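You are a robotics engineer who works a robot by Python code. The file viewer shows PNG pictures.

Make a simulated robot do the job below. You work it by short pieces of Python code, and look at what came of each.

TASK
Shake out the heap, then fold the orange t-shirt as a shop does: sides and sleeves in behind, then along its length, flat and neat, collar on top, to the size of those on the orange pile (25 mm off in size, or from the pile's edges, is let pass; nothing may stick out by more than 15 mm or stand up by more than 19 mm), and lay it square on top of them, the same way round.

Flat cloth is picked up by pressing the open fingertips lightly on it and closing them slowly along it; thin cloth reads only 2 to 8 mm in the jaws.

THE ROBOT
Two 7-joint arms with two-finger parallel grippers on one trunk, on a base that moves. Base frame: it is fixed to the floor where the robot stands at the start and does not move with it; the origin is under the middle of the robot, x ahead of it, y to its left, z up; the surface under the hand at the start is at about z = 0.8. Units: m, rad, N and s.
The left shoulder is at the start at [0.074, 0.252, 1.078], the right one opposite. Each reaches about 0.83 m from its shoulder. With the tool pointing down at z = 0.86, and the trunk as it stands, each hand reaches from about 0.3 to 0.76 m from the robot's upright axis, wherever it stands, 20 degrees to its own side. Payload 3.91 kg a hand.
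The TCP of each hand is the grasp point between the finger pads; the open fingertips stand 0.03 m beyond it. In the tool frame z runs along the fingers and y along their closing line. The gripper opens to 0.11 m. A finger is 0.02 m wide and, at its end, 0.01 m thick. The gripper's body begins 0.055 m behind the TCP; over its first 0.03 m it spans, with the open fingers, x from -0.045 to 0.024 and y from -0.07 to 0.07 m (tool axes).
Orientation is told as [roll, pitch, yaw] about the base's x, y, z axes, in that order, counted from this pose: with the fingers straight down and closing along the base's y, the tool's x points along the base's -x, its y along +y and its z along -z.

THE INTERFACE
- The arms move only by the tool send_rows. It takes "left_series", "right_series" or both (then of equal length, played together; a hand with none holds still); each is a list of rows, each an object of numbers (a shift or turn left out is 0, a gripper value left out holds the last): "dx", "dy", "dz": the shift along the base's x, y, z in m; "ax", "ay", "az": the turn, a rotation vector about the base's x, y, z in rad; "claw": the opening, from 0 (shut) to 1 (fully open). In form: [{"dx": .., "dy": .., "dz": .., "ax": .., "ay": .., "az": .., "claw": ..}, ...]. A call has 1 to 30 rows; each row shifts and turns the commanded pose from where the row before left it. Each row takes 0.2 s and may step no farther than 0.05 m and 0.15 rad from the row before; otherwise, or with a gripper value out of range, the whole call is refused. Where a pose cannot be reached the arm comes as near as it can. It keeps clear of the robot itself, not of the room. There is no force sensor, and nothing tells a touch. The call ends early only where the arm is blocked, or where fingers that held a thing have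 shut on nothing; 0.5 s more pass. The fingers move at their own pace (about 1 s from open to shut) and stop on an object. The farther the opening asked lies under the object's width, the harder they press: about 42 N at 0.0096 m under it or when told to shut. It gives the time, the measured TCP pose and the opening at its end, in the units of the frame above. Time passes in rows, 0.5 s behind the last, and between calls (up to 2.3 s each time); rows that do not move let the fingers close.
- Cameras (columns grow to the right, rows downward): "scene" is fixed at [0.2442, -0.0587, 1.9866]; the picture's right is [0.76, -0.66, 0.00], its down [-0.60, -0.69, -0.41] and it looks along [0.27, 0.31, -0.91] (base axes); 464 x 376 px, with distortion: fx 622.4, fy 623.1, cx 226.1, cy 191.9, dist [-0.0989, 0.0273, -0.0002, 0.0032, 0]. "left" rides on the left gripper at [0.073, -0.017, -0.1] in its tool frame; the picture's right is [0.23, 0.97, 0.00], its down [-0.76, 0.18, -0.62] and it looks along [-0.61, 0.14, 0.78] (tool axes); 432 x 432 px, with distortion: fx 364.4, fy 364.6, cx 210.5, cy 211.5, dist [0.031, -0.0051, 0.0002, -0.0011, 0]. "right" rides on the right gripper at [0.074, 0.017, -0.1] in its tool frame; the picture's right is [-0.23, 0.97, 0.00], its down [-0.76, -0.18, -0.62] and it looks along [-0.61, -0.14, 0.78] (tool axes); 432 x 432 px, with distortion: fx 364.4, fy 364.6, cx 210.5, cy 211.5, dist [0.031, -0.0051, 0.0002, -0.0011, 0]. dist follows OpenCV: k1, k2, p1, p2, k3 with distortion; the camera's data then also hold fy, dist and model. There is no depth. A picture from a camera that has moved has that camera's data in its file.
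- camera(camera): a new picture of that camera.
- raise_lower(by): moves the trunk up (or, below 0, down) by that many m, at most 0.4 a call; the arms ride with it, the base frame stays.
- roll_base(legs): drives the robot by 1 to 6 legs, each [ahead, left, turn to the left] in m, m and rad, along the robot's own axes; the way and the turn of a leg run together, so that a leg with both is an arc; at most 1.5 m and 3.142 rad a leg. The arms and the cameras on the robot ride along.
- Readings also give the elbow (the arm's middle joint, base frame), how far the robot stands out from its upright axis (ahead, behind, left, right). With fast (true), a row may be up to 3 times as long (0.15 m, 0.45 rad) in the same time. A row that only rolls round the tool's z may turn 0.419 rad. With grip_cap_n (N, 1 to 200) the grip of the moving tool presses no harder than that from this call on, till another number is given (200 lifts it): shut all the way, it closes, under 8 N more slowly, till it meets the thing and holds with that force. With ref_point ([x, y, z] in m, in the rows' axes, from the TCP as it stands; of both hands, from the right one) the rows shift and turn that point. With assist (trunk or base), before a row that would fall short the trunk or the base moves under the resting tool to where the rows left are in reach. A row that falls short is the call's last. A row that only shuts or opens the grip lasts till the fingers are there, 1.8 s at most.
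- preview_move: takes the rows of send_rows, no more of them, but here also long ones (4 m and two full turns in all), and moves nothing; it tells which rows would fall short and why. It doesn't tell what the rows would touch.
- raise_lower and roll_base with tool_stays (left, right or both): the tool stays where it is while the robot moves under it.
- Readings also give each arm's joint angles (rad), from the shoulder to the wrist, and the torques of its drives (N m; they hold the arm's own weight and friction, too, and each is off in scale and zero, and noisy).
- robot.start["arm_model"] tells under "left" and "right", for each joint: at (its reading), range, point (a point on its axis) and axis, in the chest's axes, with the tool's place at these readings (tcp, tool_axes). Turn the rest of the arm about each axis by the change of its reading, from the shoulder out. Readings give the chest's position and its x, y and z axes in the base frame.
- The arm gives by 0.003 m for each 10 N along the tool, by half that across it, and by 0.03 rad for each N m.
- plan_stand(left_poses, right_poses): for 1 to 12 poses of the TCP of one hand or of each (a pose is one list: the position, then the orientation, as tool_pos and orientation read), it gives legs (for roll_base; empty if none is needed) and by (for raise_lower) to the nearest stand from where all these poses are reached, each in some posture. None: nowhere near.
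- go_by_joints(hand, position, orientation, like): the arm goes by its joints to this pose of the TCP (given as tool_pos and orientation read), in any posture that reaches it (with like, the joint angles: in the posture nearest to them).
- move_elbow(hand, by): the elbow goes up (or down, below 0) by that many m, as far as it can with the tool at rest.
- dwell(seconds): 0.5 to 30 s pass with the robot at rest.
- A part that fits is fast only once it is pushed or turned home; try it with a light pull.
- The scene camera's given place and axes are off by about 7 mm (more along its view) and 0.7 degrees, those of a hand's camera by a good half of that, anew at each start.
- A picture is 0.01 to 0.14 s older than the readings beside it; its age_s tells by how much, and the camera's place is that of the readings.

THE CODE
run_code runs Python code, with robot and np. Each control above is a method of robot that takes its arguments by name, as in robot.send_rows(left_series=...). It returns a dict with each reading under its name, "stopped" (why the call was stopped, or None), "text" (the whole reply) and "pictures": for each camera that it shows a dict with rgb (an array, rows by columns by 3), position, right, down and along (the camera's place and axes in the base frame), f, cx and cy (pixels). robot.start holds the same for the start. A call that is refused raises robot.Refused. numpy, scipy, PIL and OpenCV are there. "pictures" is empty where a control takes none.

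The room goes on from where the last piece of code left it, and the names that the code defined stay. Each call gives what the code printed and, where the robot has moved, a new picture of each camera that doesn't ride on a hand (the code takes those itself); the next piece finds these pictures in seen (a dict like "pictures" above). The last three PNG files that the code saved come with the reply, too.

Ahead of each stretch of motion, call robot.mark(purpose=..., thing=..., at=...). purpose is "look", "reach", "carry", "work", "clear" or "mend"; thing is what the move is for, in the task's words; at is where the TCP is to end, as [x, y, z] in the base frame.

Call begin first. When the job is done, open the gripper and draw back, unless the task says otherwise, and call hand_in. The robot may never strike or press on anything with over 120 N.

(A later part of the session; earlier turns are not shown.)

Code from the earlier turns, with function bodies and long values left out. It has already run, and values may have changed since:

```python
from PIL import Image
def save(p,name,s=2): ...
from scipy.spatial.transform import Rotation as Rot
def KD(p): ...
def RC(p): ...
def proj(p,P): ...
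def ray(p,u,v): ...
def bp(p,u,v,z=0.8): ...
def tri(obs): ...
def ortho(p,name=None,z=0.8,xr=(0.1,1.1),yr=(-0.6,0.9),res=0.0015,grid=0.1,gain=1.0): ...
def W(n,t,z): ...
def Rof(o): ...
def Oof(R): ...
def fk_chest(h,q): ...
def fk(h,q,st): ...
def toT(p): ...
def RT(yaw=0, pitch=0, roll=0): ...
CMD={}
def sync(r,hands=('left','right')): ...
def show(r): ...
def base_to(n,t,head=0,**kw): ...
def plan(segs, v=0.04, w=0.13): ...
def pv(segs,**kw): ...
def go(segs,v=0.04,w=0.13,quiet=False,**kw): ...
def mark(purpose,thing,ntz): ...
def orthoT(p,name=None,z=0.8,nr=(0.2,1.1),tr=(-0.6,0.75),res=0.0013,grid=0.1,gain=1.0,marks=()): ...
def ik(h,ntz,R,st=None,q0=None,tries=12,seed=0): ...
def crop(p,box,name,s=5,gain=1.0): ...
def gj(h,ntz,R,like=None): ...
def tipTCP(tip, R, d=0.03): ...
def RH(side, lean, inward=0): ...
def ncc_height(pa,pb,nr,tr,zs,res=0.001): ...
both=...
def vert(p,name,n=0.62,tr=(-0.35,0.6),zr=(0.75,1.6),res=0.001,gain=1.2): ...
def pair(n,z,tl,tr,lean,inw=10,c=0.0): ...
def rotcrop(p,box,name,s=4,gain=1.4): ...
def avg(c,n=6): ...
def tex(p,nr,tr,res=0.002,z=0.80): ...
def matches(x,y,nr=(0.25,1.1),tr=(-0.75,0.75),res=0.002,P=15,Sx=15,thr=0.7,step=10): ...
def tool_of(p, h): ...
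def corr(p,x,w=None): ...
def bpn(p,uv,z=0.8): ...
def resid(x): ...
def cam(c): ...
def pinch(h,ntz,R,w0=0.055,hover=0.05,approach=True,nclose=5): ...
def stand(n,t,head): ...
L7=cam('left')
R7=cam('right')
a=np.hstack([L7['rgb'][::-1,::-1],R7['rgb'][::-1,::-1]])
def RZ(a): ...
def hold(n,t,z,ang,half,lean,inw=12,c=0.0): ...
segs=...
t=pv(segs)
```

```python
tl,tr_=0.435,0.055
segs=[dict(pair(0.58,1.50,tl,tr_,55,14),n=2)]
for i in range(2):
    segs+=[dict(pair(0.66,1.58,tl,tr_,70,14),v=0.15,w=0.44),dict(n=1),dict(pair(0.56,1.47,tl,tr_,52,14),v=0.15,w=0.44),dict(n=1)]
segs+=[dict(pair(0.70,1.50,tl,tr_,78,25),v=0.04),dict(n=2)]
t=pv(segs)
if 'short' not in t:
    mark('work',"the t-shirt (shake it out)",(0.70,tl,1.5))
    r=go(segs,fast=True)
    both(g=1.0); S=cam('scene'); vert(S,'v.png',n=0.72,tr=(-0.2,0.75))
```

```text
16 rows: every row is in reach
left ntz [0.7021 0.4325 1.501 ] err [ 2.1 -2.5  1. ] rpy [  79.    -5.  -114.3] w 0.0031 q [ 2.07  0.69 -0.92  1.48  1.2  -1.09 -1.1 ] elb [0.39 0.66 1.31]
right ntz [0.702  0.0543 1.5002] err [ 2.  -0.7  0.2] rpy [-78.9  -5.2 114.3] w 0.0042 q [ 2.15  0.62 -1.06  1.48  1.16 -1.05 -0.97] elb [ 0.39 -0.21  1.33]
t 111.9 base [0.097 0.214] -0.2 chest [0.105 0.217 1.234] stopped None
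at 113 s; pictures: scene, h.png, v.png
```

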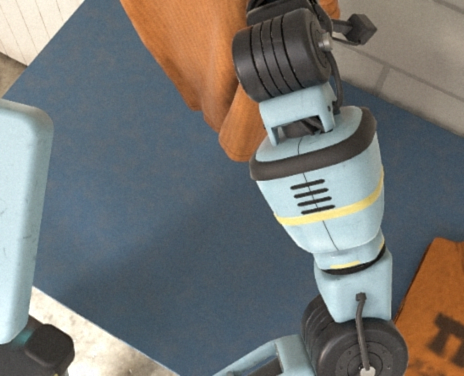

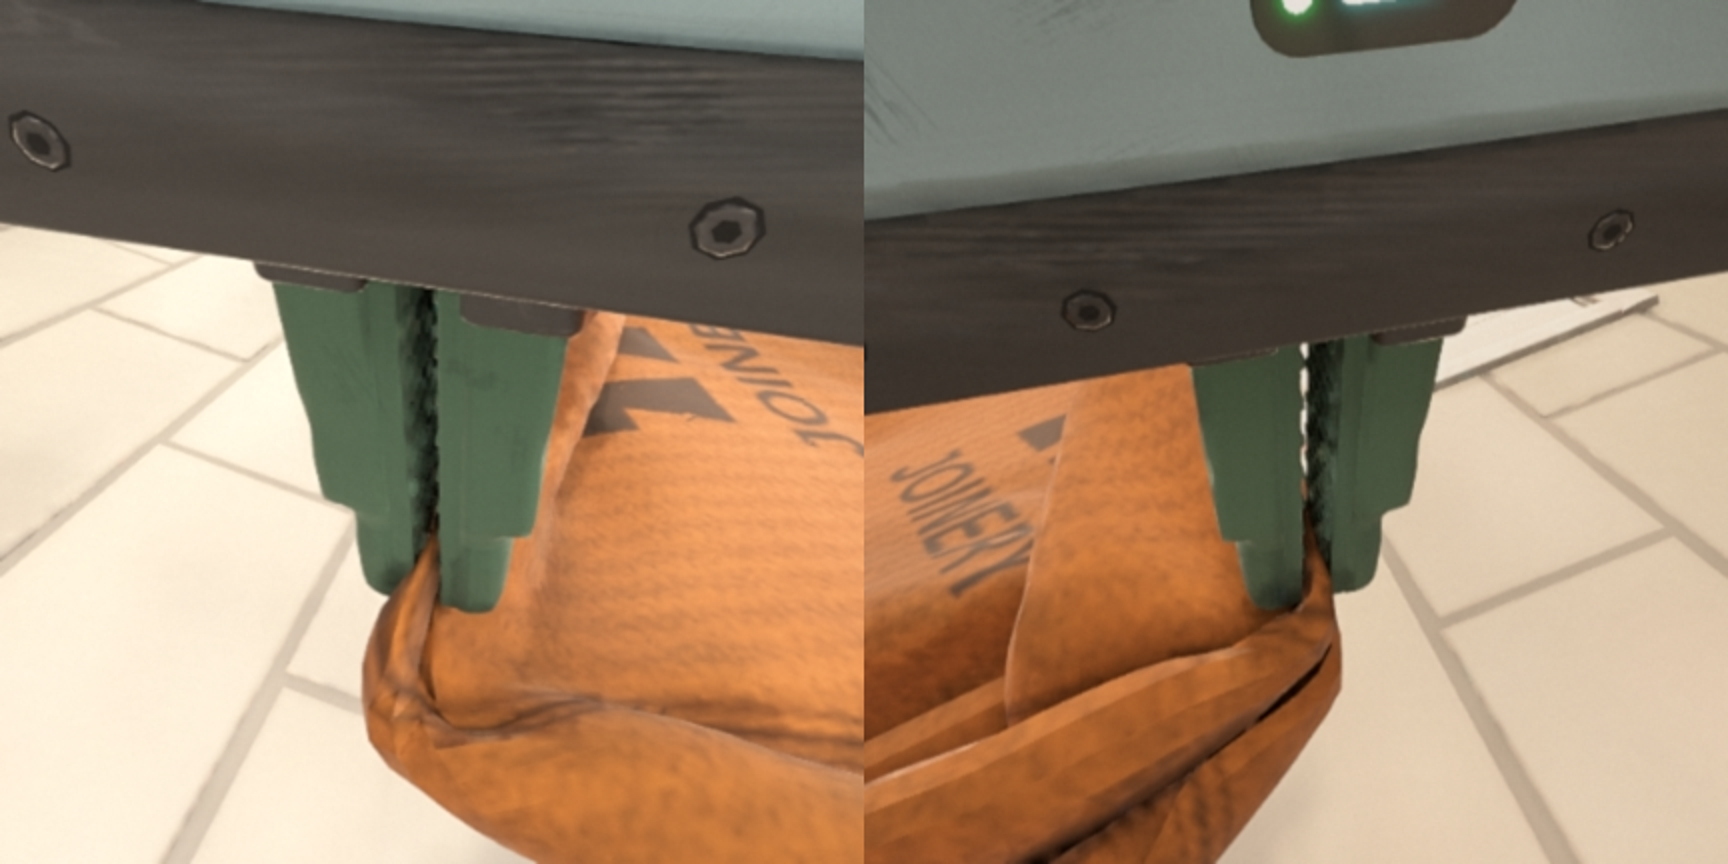

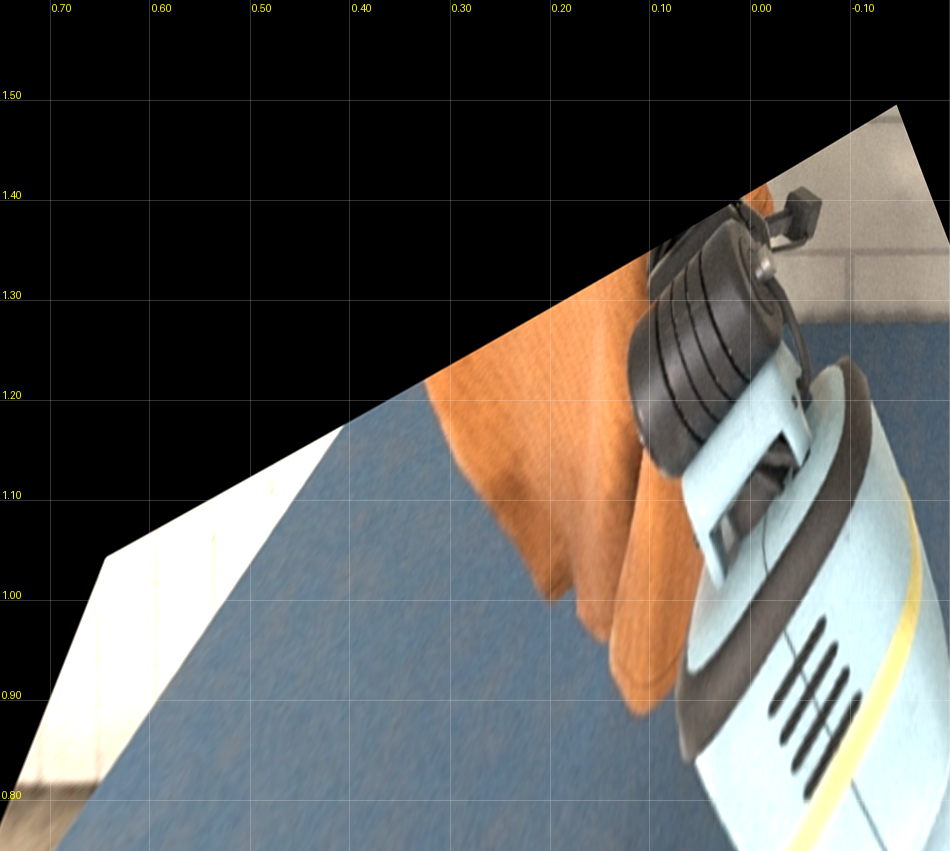

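```python
segs=[dict(pair(0.82,1.44,tl,tr_,80,18),v=0.07,w=0.2),dict(n=1),dict(pair(0.80,1.24,tl,tr_,68,14),v=0.1,w=0.3),dict(pair(0.68,1.05,tl,tr_,48,14),v=0.07,w=0.3),
    dict(pair(0.54,0.92,tl,tr_,25,12),v=0.05),dict(pair(0.45,0.852,tl,tr_,8,10),v=0.04)]
t=pv(segs)
if 'short' not in t:
    mark('mend',"the t-shirt's shoulder",(0.45,tr_,0.852))
    r=go(segs,fast=True)
    both(g=1.1); S=cam('scene'); orthoT(S,'o.png',z=0.805,tr=(-0.45,0.7),res=0.0011,gain=1.2)
```

```text
17 rows: every row is in reach
left ntz [0.4508 0.4314 0.8523] err [ 0.8 -3.6  0.3] rpy [  8.2 -10.1 -91.1] w 0.0033 q [ 1.09  1.   -1.37  2.16  0.95 -1.21 -0.4 ] elb [0.28 0.73 1.1 ]
right ntz [0.4504 0.0535 0.8516] err [ 0.4 -1.5 -0.4] rpy [ -8.4 -10.1  91.4] w 0.0037 q [ 1.21  0.85 -1.51  2.14  0.91 -1.24 -0.25] elb [ 0.32 -0.27  1.09]
t 118.8 base [0.097 0.214] -0.2 chest [0.105 0.217 1.234] stopped None
at 119 s; pictures: scene, h.png, o.png
```

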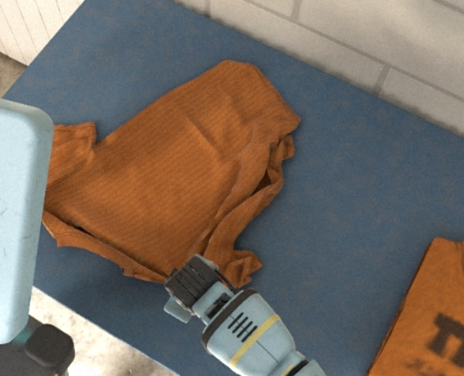

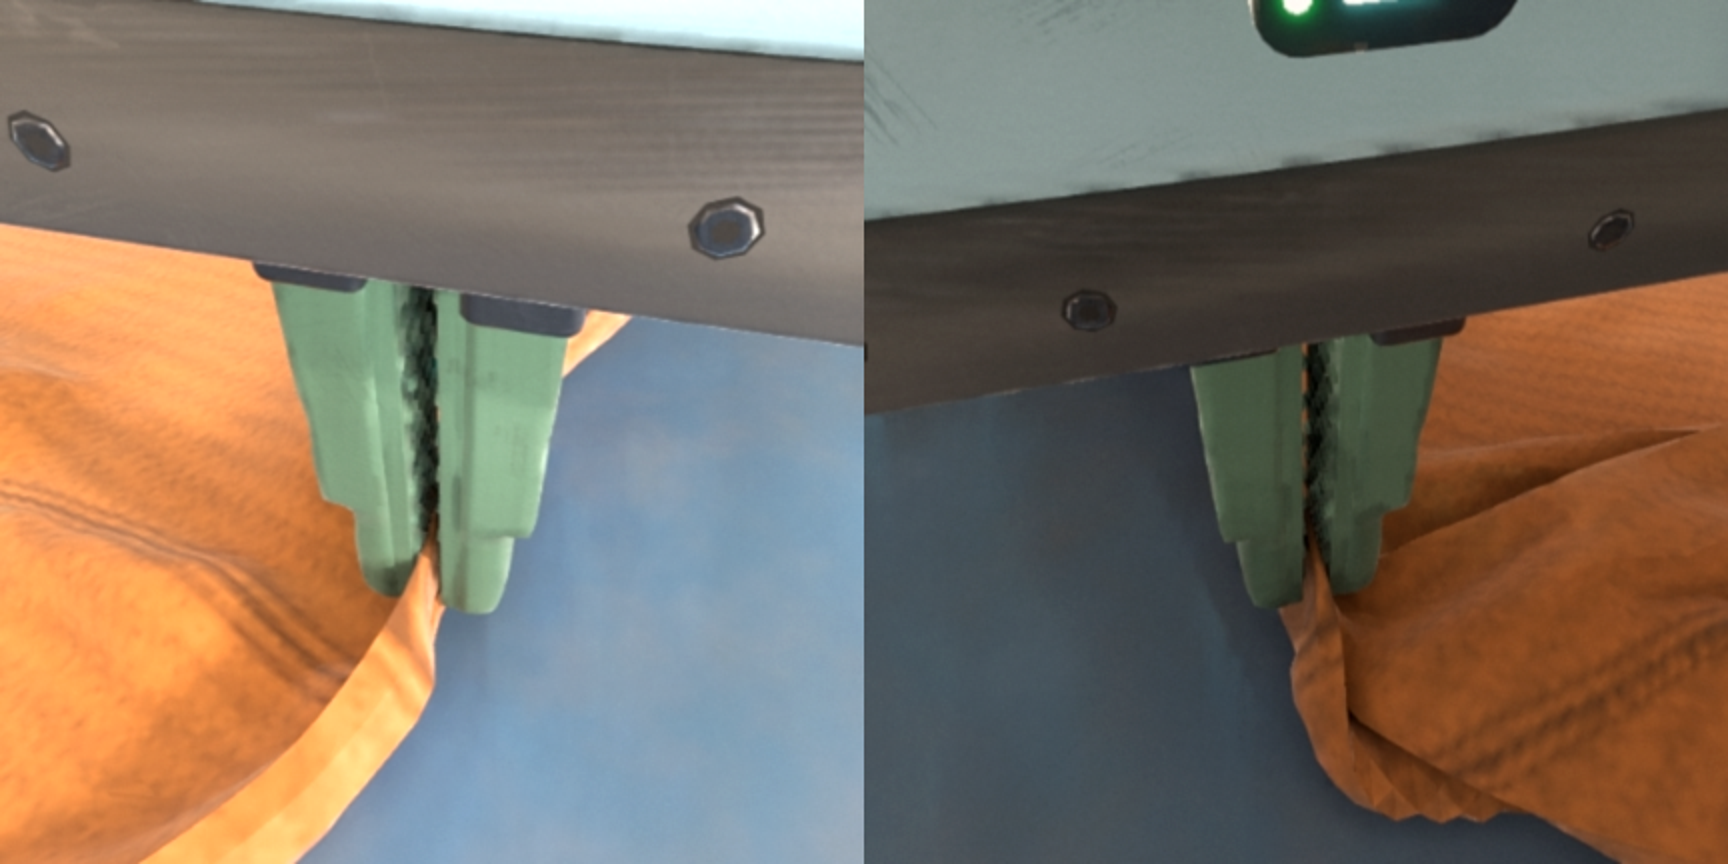

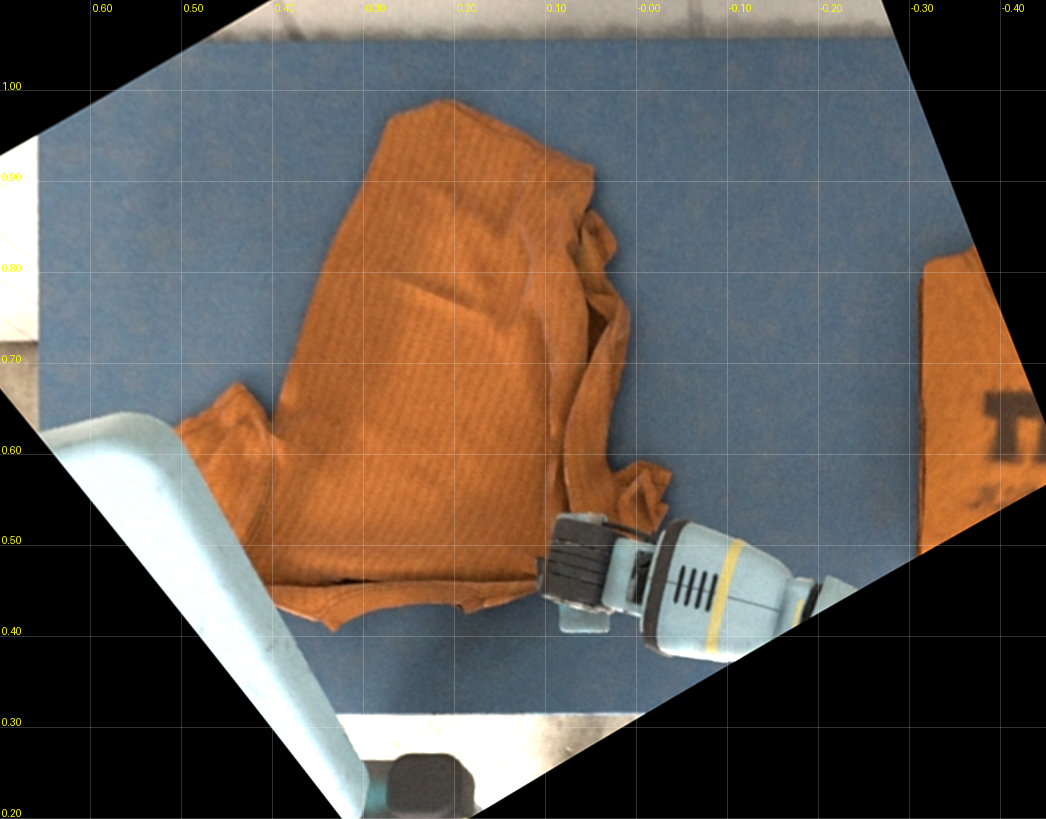

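```python
S5=avg('scene',8); orthoT(S5,'o.png',z=0.81,nr=(0.38,1.02),tr=(-0.1,0.5),res=0.0006,gain=1.4,grid=0.1)
```

```text
at 122 s; pictures: o.png
```

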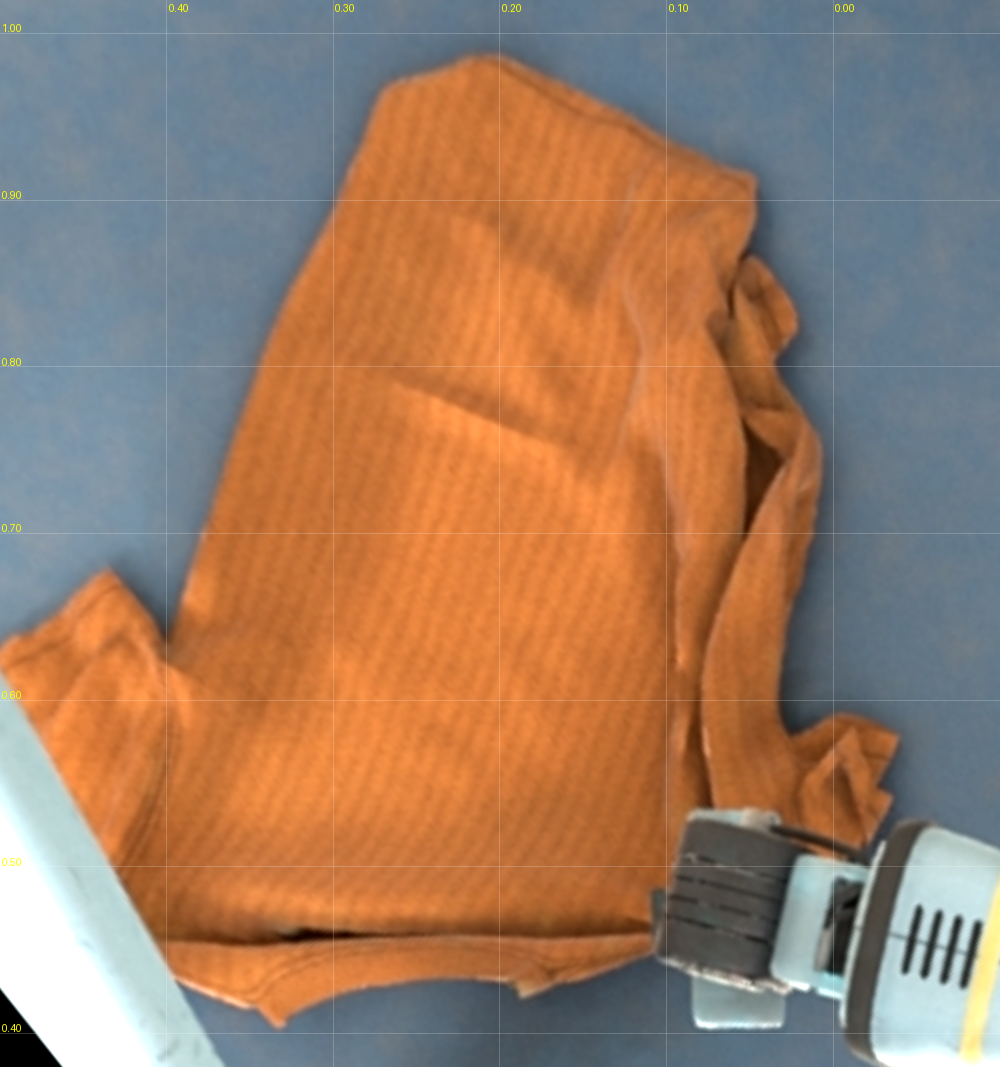

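```python
mark('mend',"the t-shirt's shoulder",(0.44,0.03,0.95))
r=go([dict(right=((0.449,tr_,0.853),None,0.3),n=3),dict(right=((0.44,0.03,0.95),RT(85,5),0.6))])
R=cam('right'); rotcrop(R,(0,130,432,432),'r.png',s=3,gain=1.7); orthoT(R,'o.png',z=0.815,nr=(0.33,0.6),tr=(-0.05,0.25),res=0.0003,gain=1.6,grid=0.02)
```

```text
left ntz [0.4517 0.4324 0.8523] err [ 1.7 -2.6  0.3] rpy [  8.3 -10.  -91.1] w 0.0031 q [ 1.09  1.   -1.37  2.16  0.94 -1.22 -0.4 ] elb [0.28 0.73 1.1 ]
right ntz [0.4412 0.0289 0.9488] err [ 1.2 -1.1 -1.2] rpy [-0.1  4.8 84.8] w 0.0658 q [ 1.42  0.79 -1.42  2.22  1.25 -1.7  -0.09] elb [ 0.36 -0.25  1.13]
t 124.3 base [0.097 0.214] -0.2 chest [0.105 0.217 1.233] stopped None
at 124 s; pictures: scene, r.png, o.png
```

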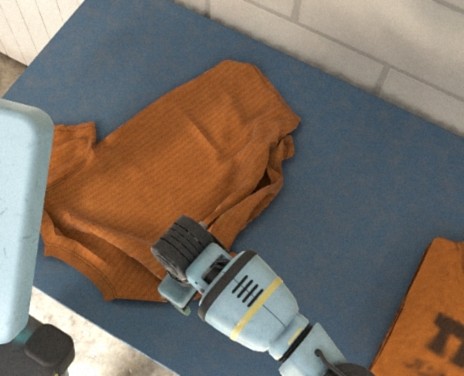

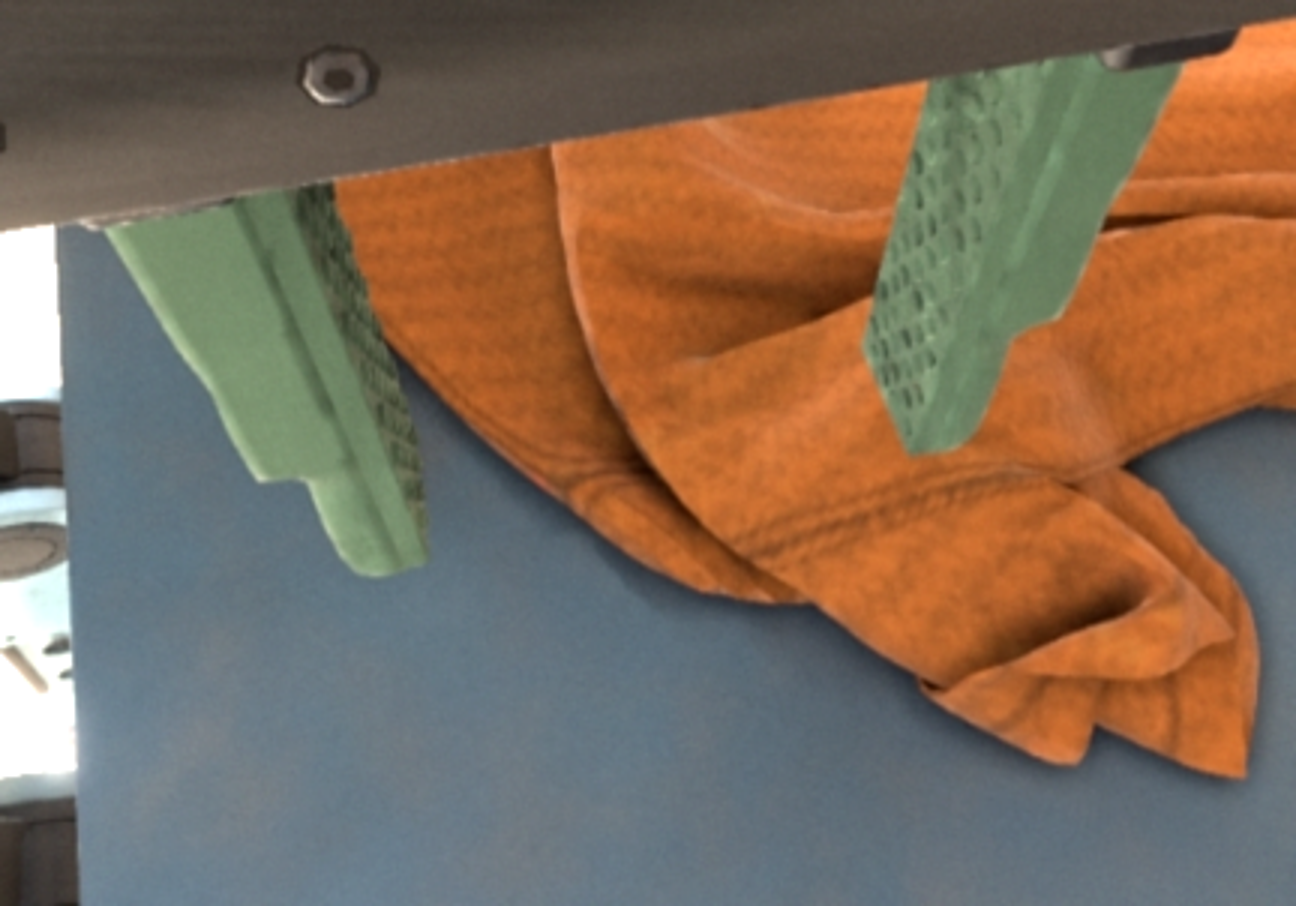

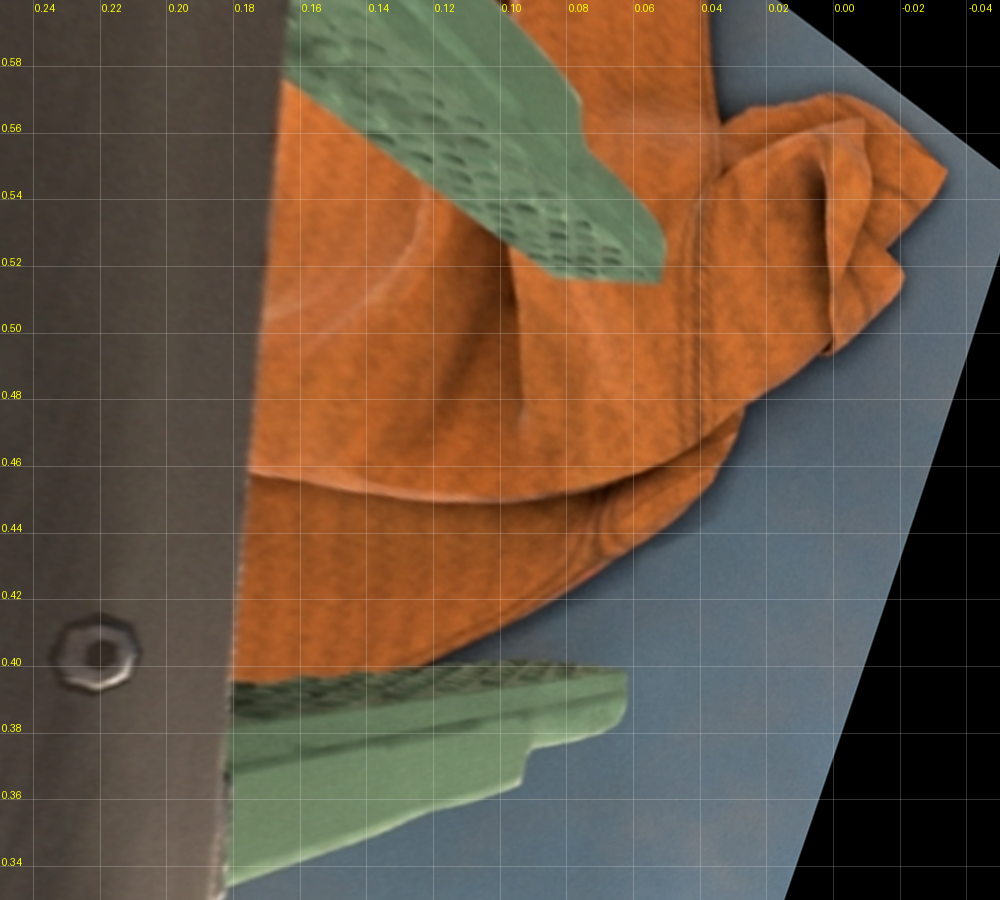

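```python
def closing(hs,c0,n=7,c1=0.0,dz=0.0004):
    # slow close; the tiny rise keeps the rows at 0.2 s and eases the press
    d={h:(tuple(toT(CMD[h][0])+[0,0,dz*n]),None,(c0[h] if isinstance(c0,dict) else c0,c1)) for h in hs}; d['n']=n; return d
mark('mend',"the t-shirt's shoulder",(0.415,0.106,0.827))
r=go([dict(right=((0.414,0.105,0.86),RT(116,0,-4),0.31)),dict(right=((0.415,0.106,0.827),None,0.31),n=3)])
R7=cam('right')
r=go([closing(['right'],0.31,n=6,dz=0.0003),dict(right=(None,None,0.0))])
R=cam('right')
a=np.hstack([R7['rgb'][::-1,::-1],R['rgb'][::-1,::-1]]); Image.fromarray(np.clip(a*1.5,0,255).astype(np.uint8)).resize((1728,864),Image.BICUBIC).save('h0.png')
```

```text
left ntz [0.4509 0.4322 0.8524] err [ 0.9 -2.8  0.4] rpy [  8.3 -10.  -91.1] w 0.0031 q [ 1.09  1.   -1.37  2.16  0.94 -1.22 -0.4 ] elb [0.28 0.73 1.1 ]
right ntz [0.416  0.1047 0.8294] err [ 1.  -1.3  2.4] rpy [ -3.6   0.  116. ] w 0.0341 q [ 1.26  0.61 -1.65  2.08  0.91 -1.43 -0.5 ] elb [ 0.37 -0.2   1.07]
t 126.4 base [0.097 0.214] -0.3 chest [0.105 0.217 1.233] stopped None
left ntz [0.4513 0.4325 0.8526] err [ 1.3 -2.5  0.6] rpy [  8.3 -10.  -91.1] w 0.0031 q [ 1.09  1.   -1.37  2.16  0.95 -1.22 -0.4 ] elb [0.28 0.73 1.1 ]
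right ntz [0.4168 0.1054 0.8297] err [ 1.8 -0.6  0.9] rpy [-4.30e+00 -1.00e-01  1.16e+02] w 0.0024 q [ 1.26  0.61 -1.65  2.09  0.9  -1.42 -0.49] elb [ 0.37 -0.2   1.07]
t 128.6 base [0.097 0.214] -0.2 chest [0.105 0.217 1.233] stopped None
at 129 s; pictures: scene, h0.png
```

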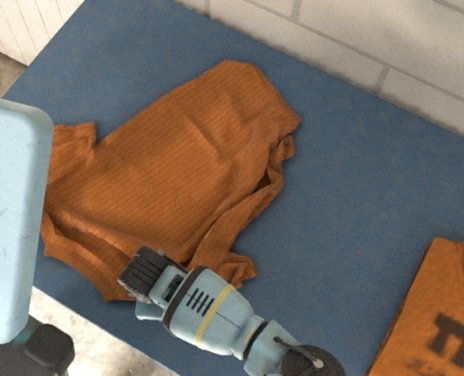

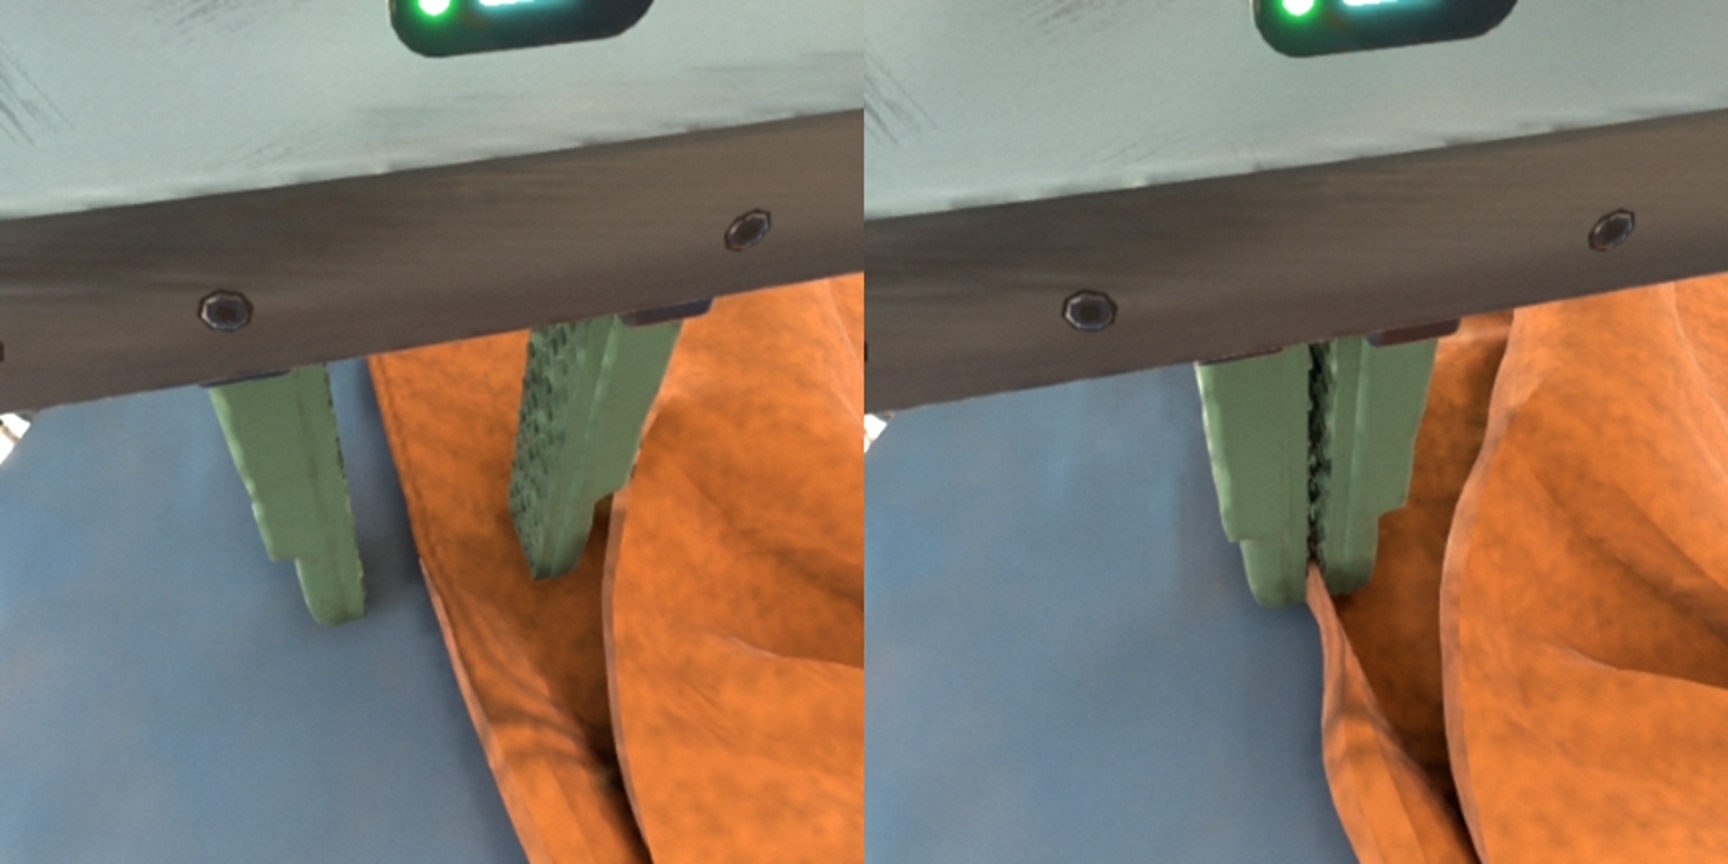

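```python
tl,tr_=0.425,0.067
segs=[dict(left=((0.45,0.43,0.92),RH('left',12,10),0.0),right=((0.43,0.09,0.91),RT(100,-6,-6),0.0)),dict(pair(0.55,1.20,tl,tr_,35,14)),dict(pair(0.58,1.50,tl,tr_,55,14))]
t=pv(segs)
if 'short' not in t:
    mark('work',"the t-shirt (shake it out)",(0.58,tl,1.5))
    r=go(segs,v=0.045)
    if not r['bad']:
        segs=[]
        for i in range(2):
            segs+=[dict(pair(0.66,1.57,tl,tr_,70,14),v=0.15,w=0.44),dict(n=1),dict(pair(0.56,1.48,tl,tr_,54,14),v=0.15,w=0.44),dict(n=1)]
        segs+=[dict(n=3)]
        r=go(segs,fast=True)
    both(g=1.0); S=cam('scene'); vert(S,'v.png',n=0.58,tr=(-0.2,0.75))
```

```text
19 rows: every row is in reach
left ntz [0.5822 0.4225 1.4997] err [ 2.2 -2.5 -0.3] rpy [  55.7   -7.9 -101.5] w 0.0031 q [ 2.26  0.65 -0.88  1.62  1.33 -1.74 -0.77] elb [0.37 0.65 1.36]
right ntz [0.5813 0.066  1.4987] err [ 1.3 -1.  -1.3] rpy [-55.7  -8.2 101.7] w 0.0022 q [ 2.31  0.54 -0.96  1.6   1.31 -1.71 -0.67] elb [ 0.38 -0.19  1.38]
t 133.1 base [0.097 0.214] -0.2 chest [0.106 0.217 1.233] stopped None
left ntz [0.5617 0.4223 1.4806] err [ 1.7 -2.7  0.6] rpy [  54.9   -8.1 -101.5] w 0.0031 q [ 2.23  0.69 -0.86  1.73  1.35 -1.77 -0.7 ] elb [0.37 0.66 1.35]
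right ntz [0.5608 0.0661 1.4794] err [ 0.8 -0.9 -0.6] rpy [-54.9  -8.  101.4] w 0.0022 q [ 2.28  0.57 -0.94  1.72  1.33 -1.74 -0.6 ] elb [ 0.38 -0.2   1.37]
t 136.5 base [0.097 0.214] -0.2 chest [0.106 0.217 1.233] stopped None
at 137 s; pictures: scene, h.png, v.png
```

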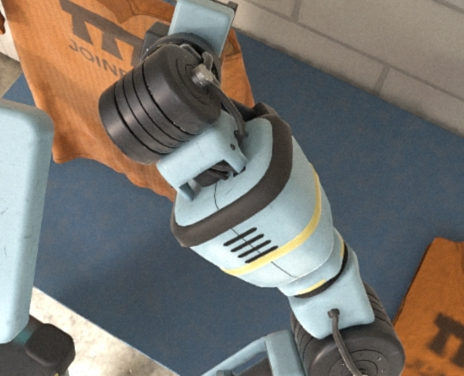

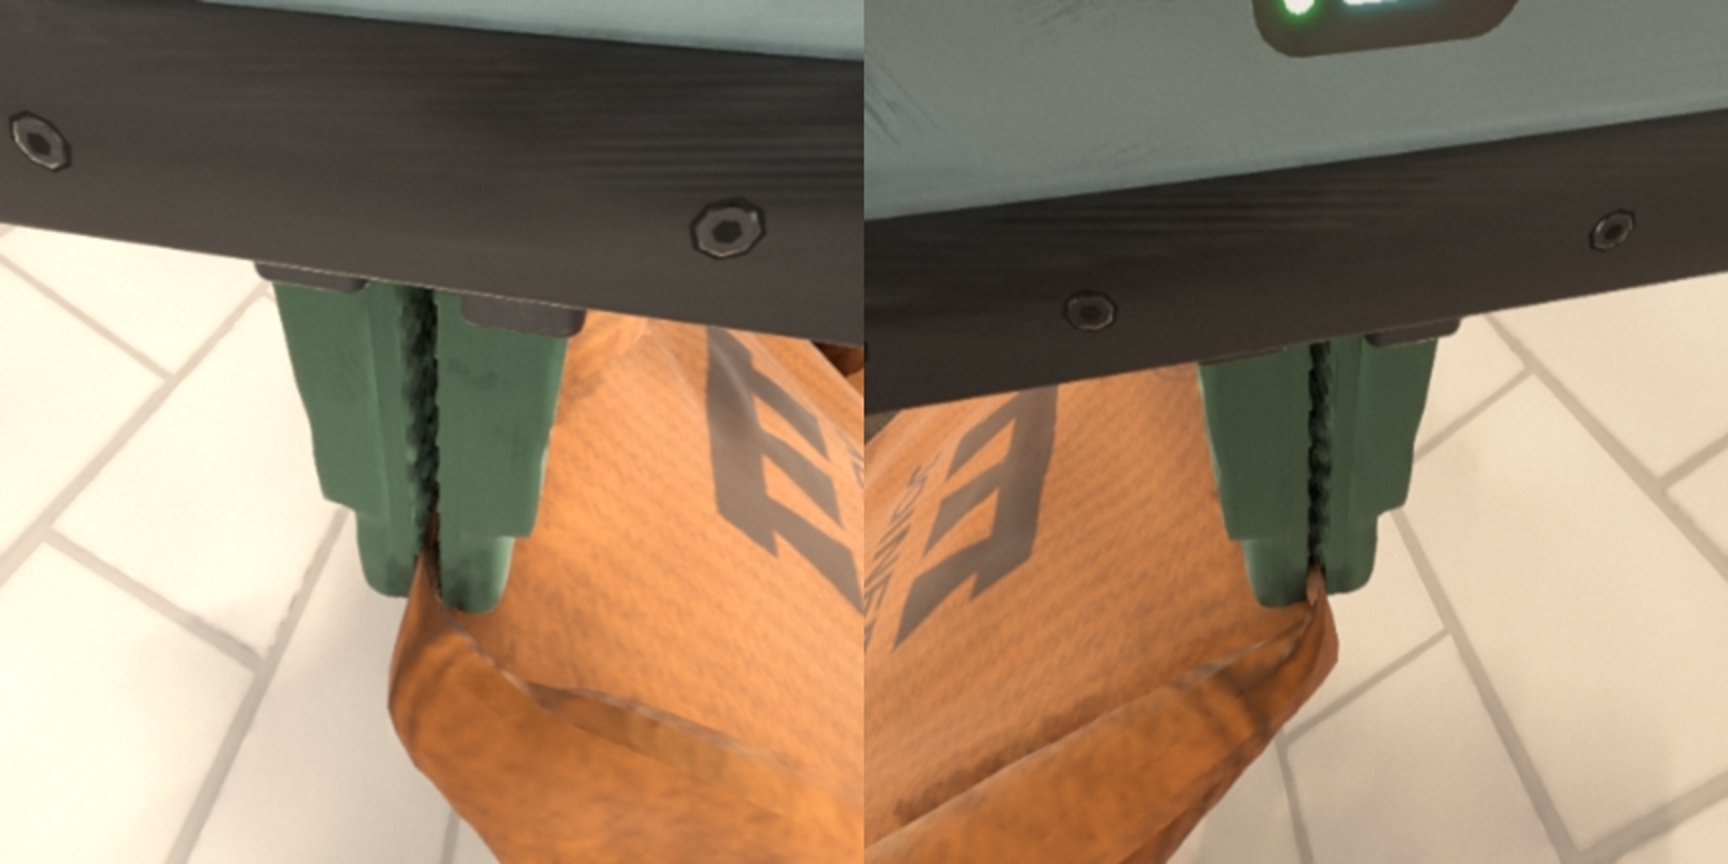

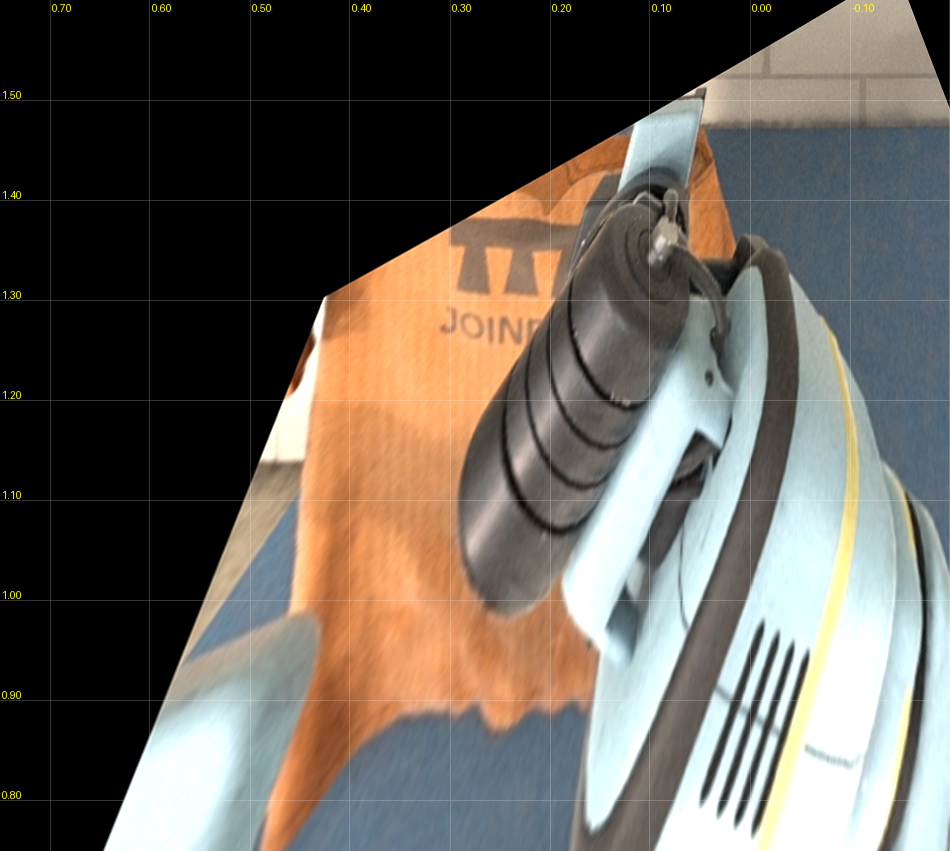

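```python
fl=[dict(pair(0.80,1.47,tl,tr_,80,14),v=0.125,w=0.44),dict(n=1),dict(pair(0.79,1.22,tl,tr_,66,14),v=0.13,w=0.44),dict(pair(0.69,1.06,tl,tr_,50,14),v=0.095,w=0.3),
    dict(pair(0.56,0.94,tl,tr_,30,12),v=0.06),dict(pair(0.46,0.88,tl,tr_,15,10),v=0.04),dict(pair(0.41,0.86,tl,tr_,10,8),v=0.03)]
t=pv(fl)
if 'short' not in t:
    mark('work',"the t-shirt (spread it)",(0.41,tl,0.86))
    r=go(fl,fast=True)
    both(g=1.1); S=avg('scene',3); orthoT(S,'o.png',z=0.805,tr=(-0.35,0.7),res=0.001,gain=1.3)
```

```text
15 rows: every row is in reach
left ntz [0.4121 0.422  0.8608] err [ 2.1 -3.   0.8] rpy [ 10.   -7.7 -91.5] w 0.0031 q [ 1.    1.01 -1.34  2.32  0.8  -1.33 -0.28] elb [0.27 0.73 1.08]
right ntz [0.4104 0.0654 0.8593] err [ 0.4 -1.6 -0.7] rpy [-10.1  -7.8  91.3] w 0.0022 q [ 1.1   0.83 -1.46  2.28  0.77 -1.4  -0.14] elb [ 0.31 -0.26  1.07]
t 143.2 base [0.097 0.214] -0.2 chest [0.106 0.217 1.233] stopped None
at 144 s; pictures: scene, h.png, o.png
```

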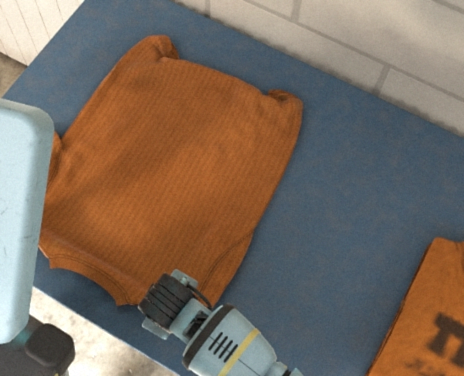

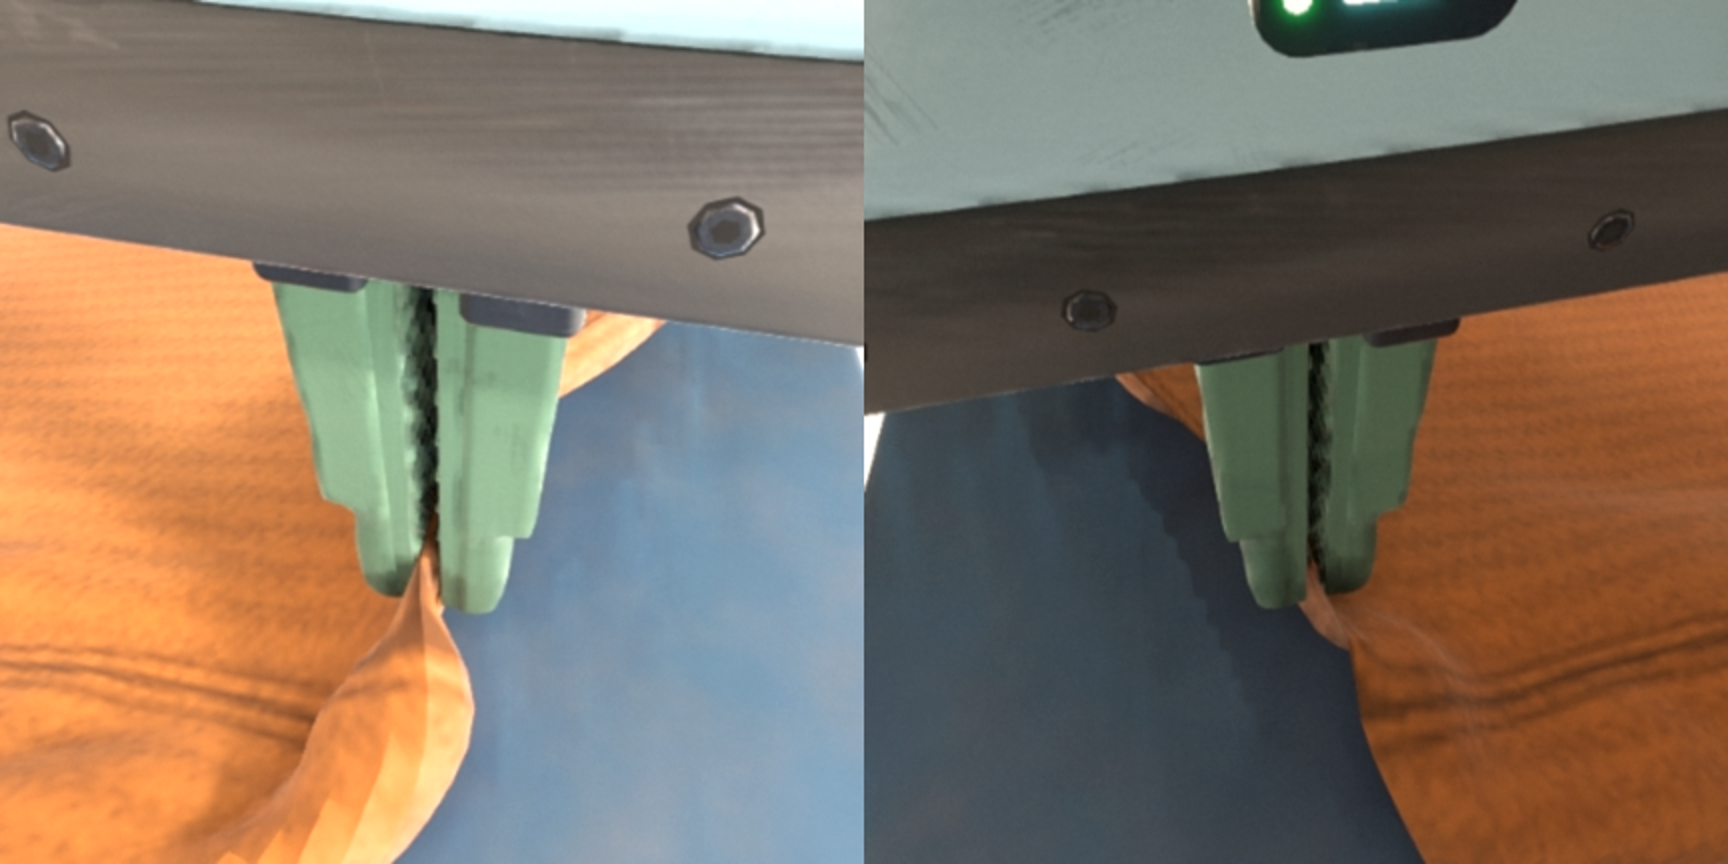

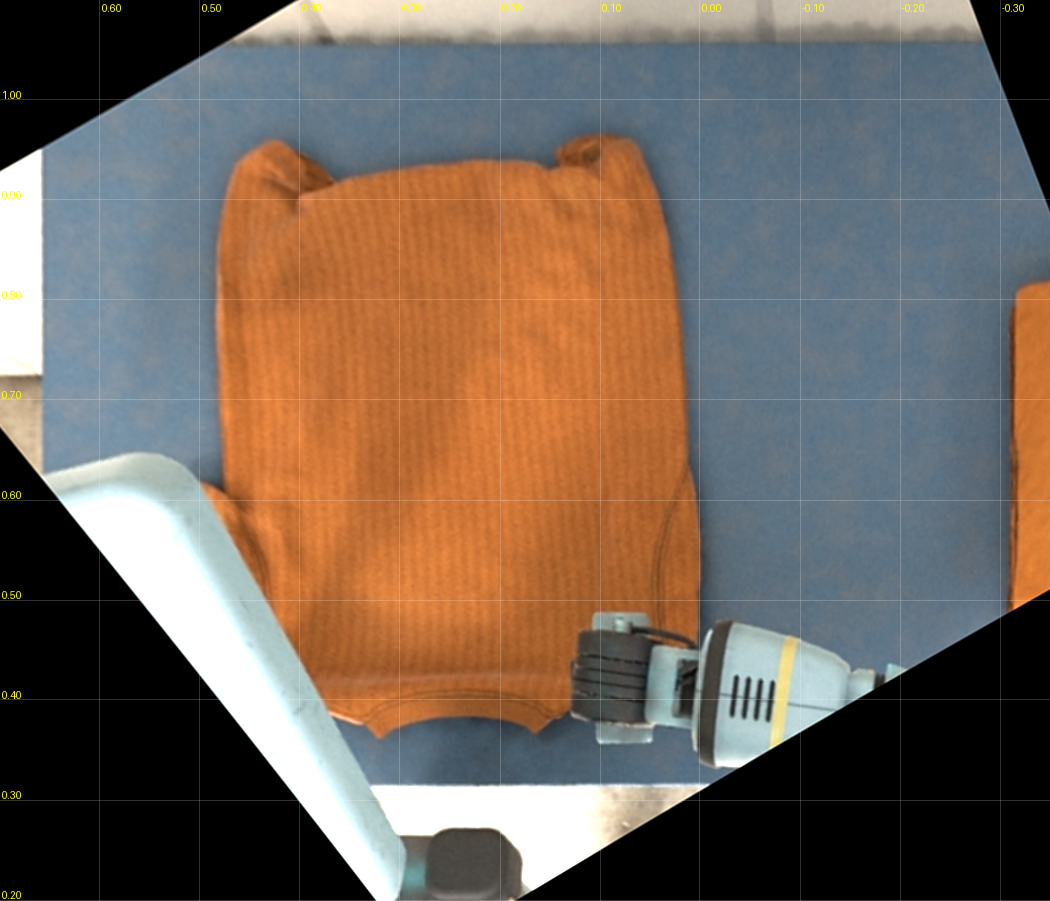

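```python
segs=[dict(pair(0.52,1.08,tl,tr_,30,10)),dict(pair(0.70,1.34,tl,tr_,60,10)),dict(pair(0.81,1.46,tl,tr_,80,8))]
t=pv(segs)
if 'short' not in t:
    mark('mend',"the t-shirt's hem and sleeves",(0.96,tl,1.46))
    r=go(segs,v=0.045)
    if not r['bad']:
        r=base_to(0.25,0.245,0)
        S=cam('scene'); vert(S,'v.png',n=0.98,tr=(-0.2,0.75)); both(g=1.0)
```

```text
20 rows: every row is in reach
left ntz [0.8115 0.4225 1.4605] err [ 1.5 -2.5  0.5] rpy [ 79.7  -1.2 -97.8] w 0.0031 q [ 2.01  0.44 -0.95  1.17  0.74 -1.04 -1.03] elb [0.43 0.59 1.3 ]
right ntz [0.8108 0.0665 1.4593] err [ 0.8 -0.5 -0.7] rpy [-79.8  -1.3  98.1] w 0.0022 q [ 2.06  0.34 -1.05  1.13  0.71 -1.03 -0.91] elb [ 0.43 -0.12  1.31]
t 148.1 base [0.097 0.214] -0.2 chest [0.106 0.217 1.233] stopped None
left ntz [0.9637 0.4567 1.4616] err [0. 0. 0.] rpy [ 79.8  -1.4 -97.6] w 0.0031 q [ 2.    0.44 -0.95  1.17  0.74 -1.04 -1.02] elb [0.58 0.62 1.3 ]
right ntz [0.9649 0.1006 1.4609] err [0. 0. 0.] rpy [-79.9  -1.3  98.4] w 0.0022 q [ 2.06  0.34 -1.05  1.13  0.71 -1.03 -0.91] elb [ 0.59 -0.09  1.32]
t 150.1 base [0.25  0.246] -0.1 chest [0.26  0.249 1.233] stopped None
at 151 s; pictures: scene, v.png, h.png
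```

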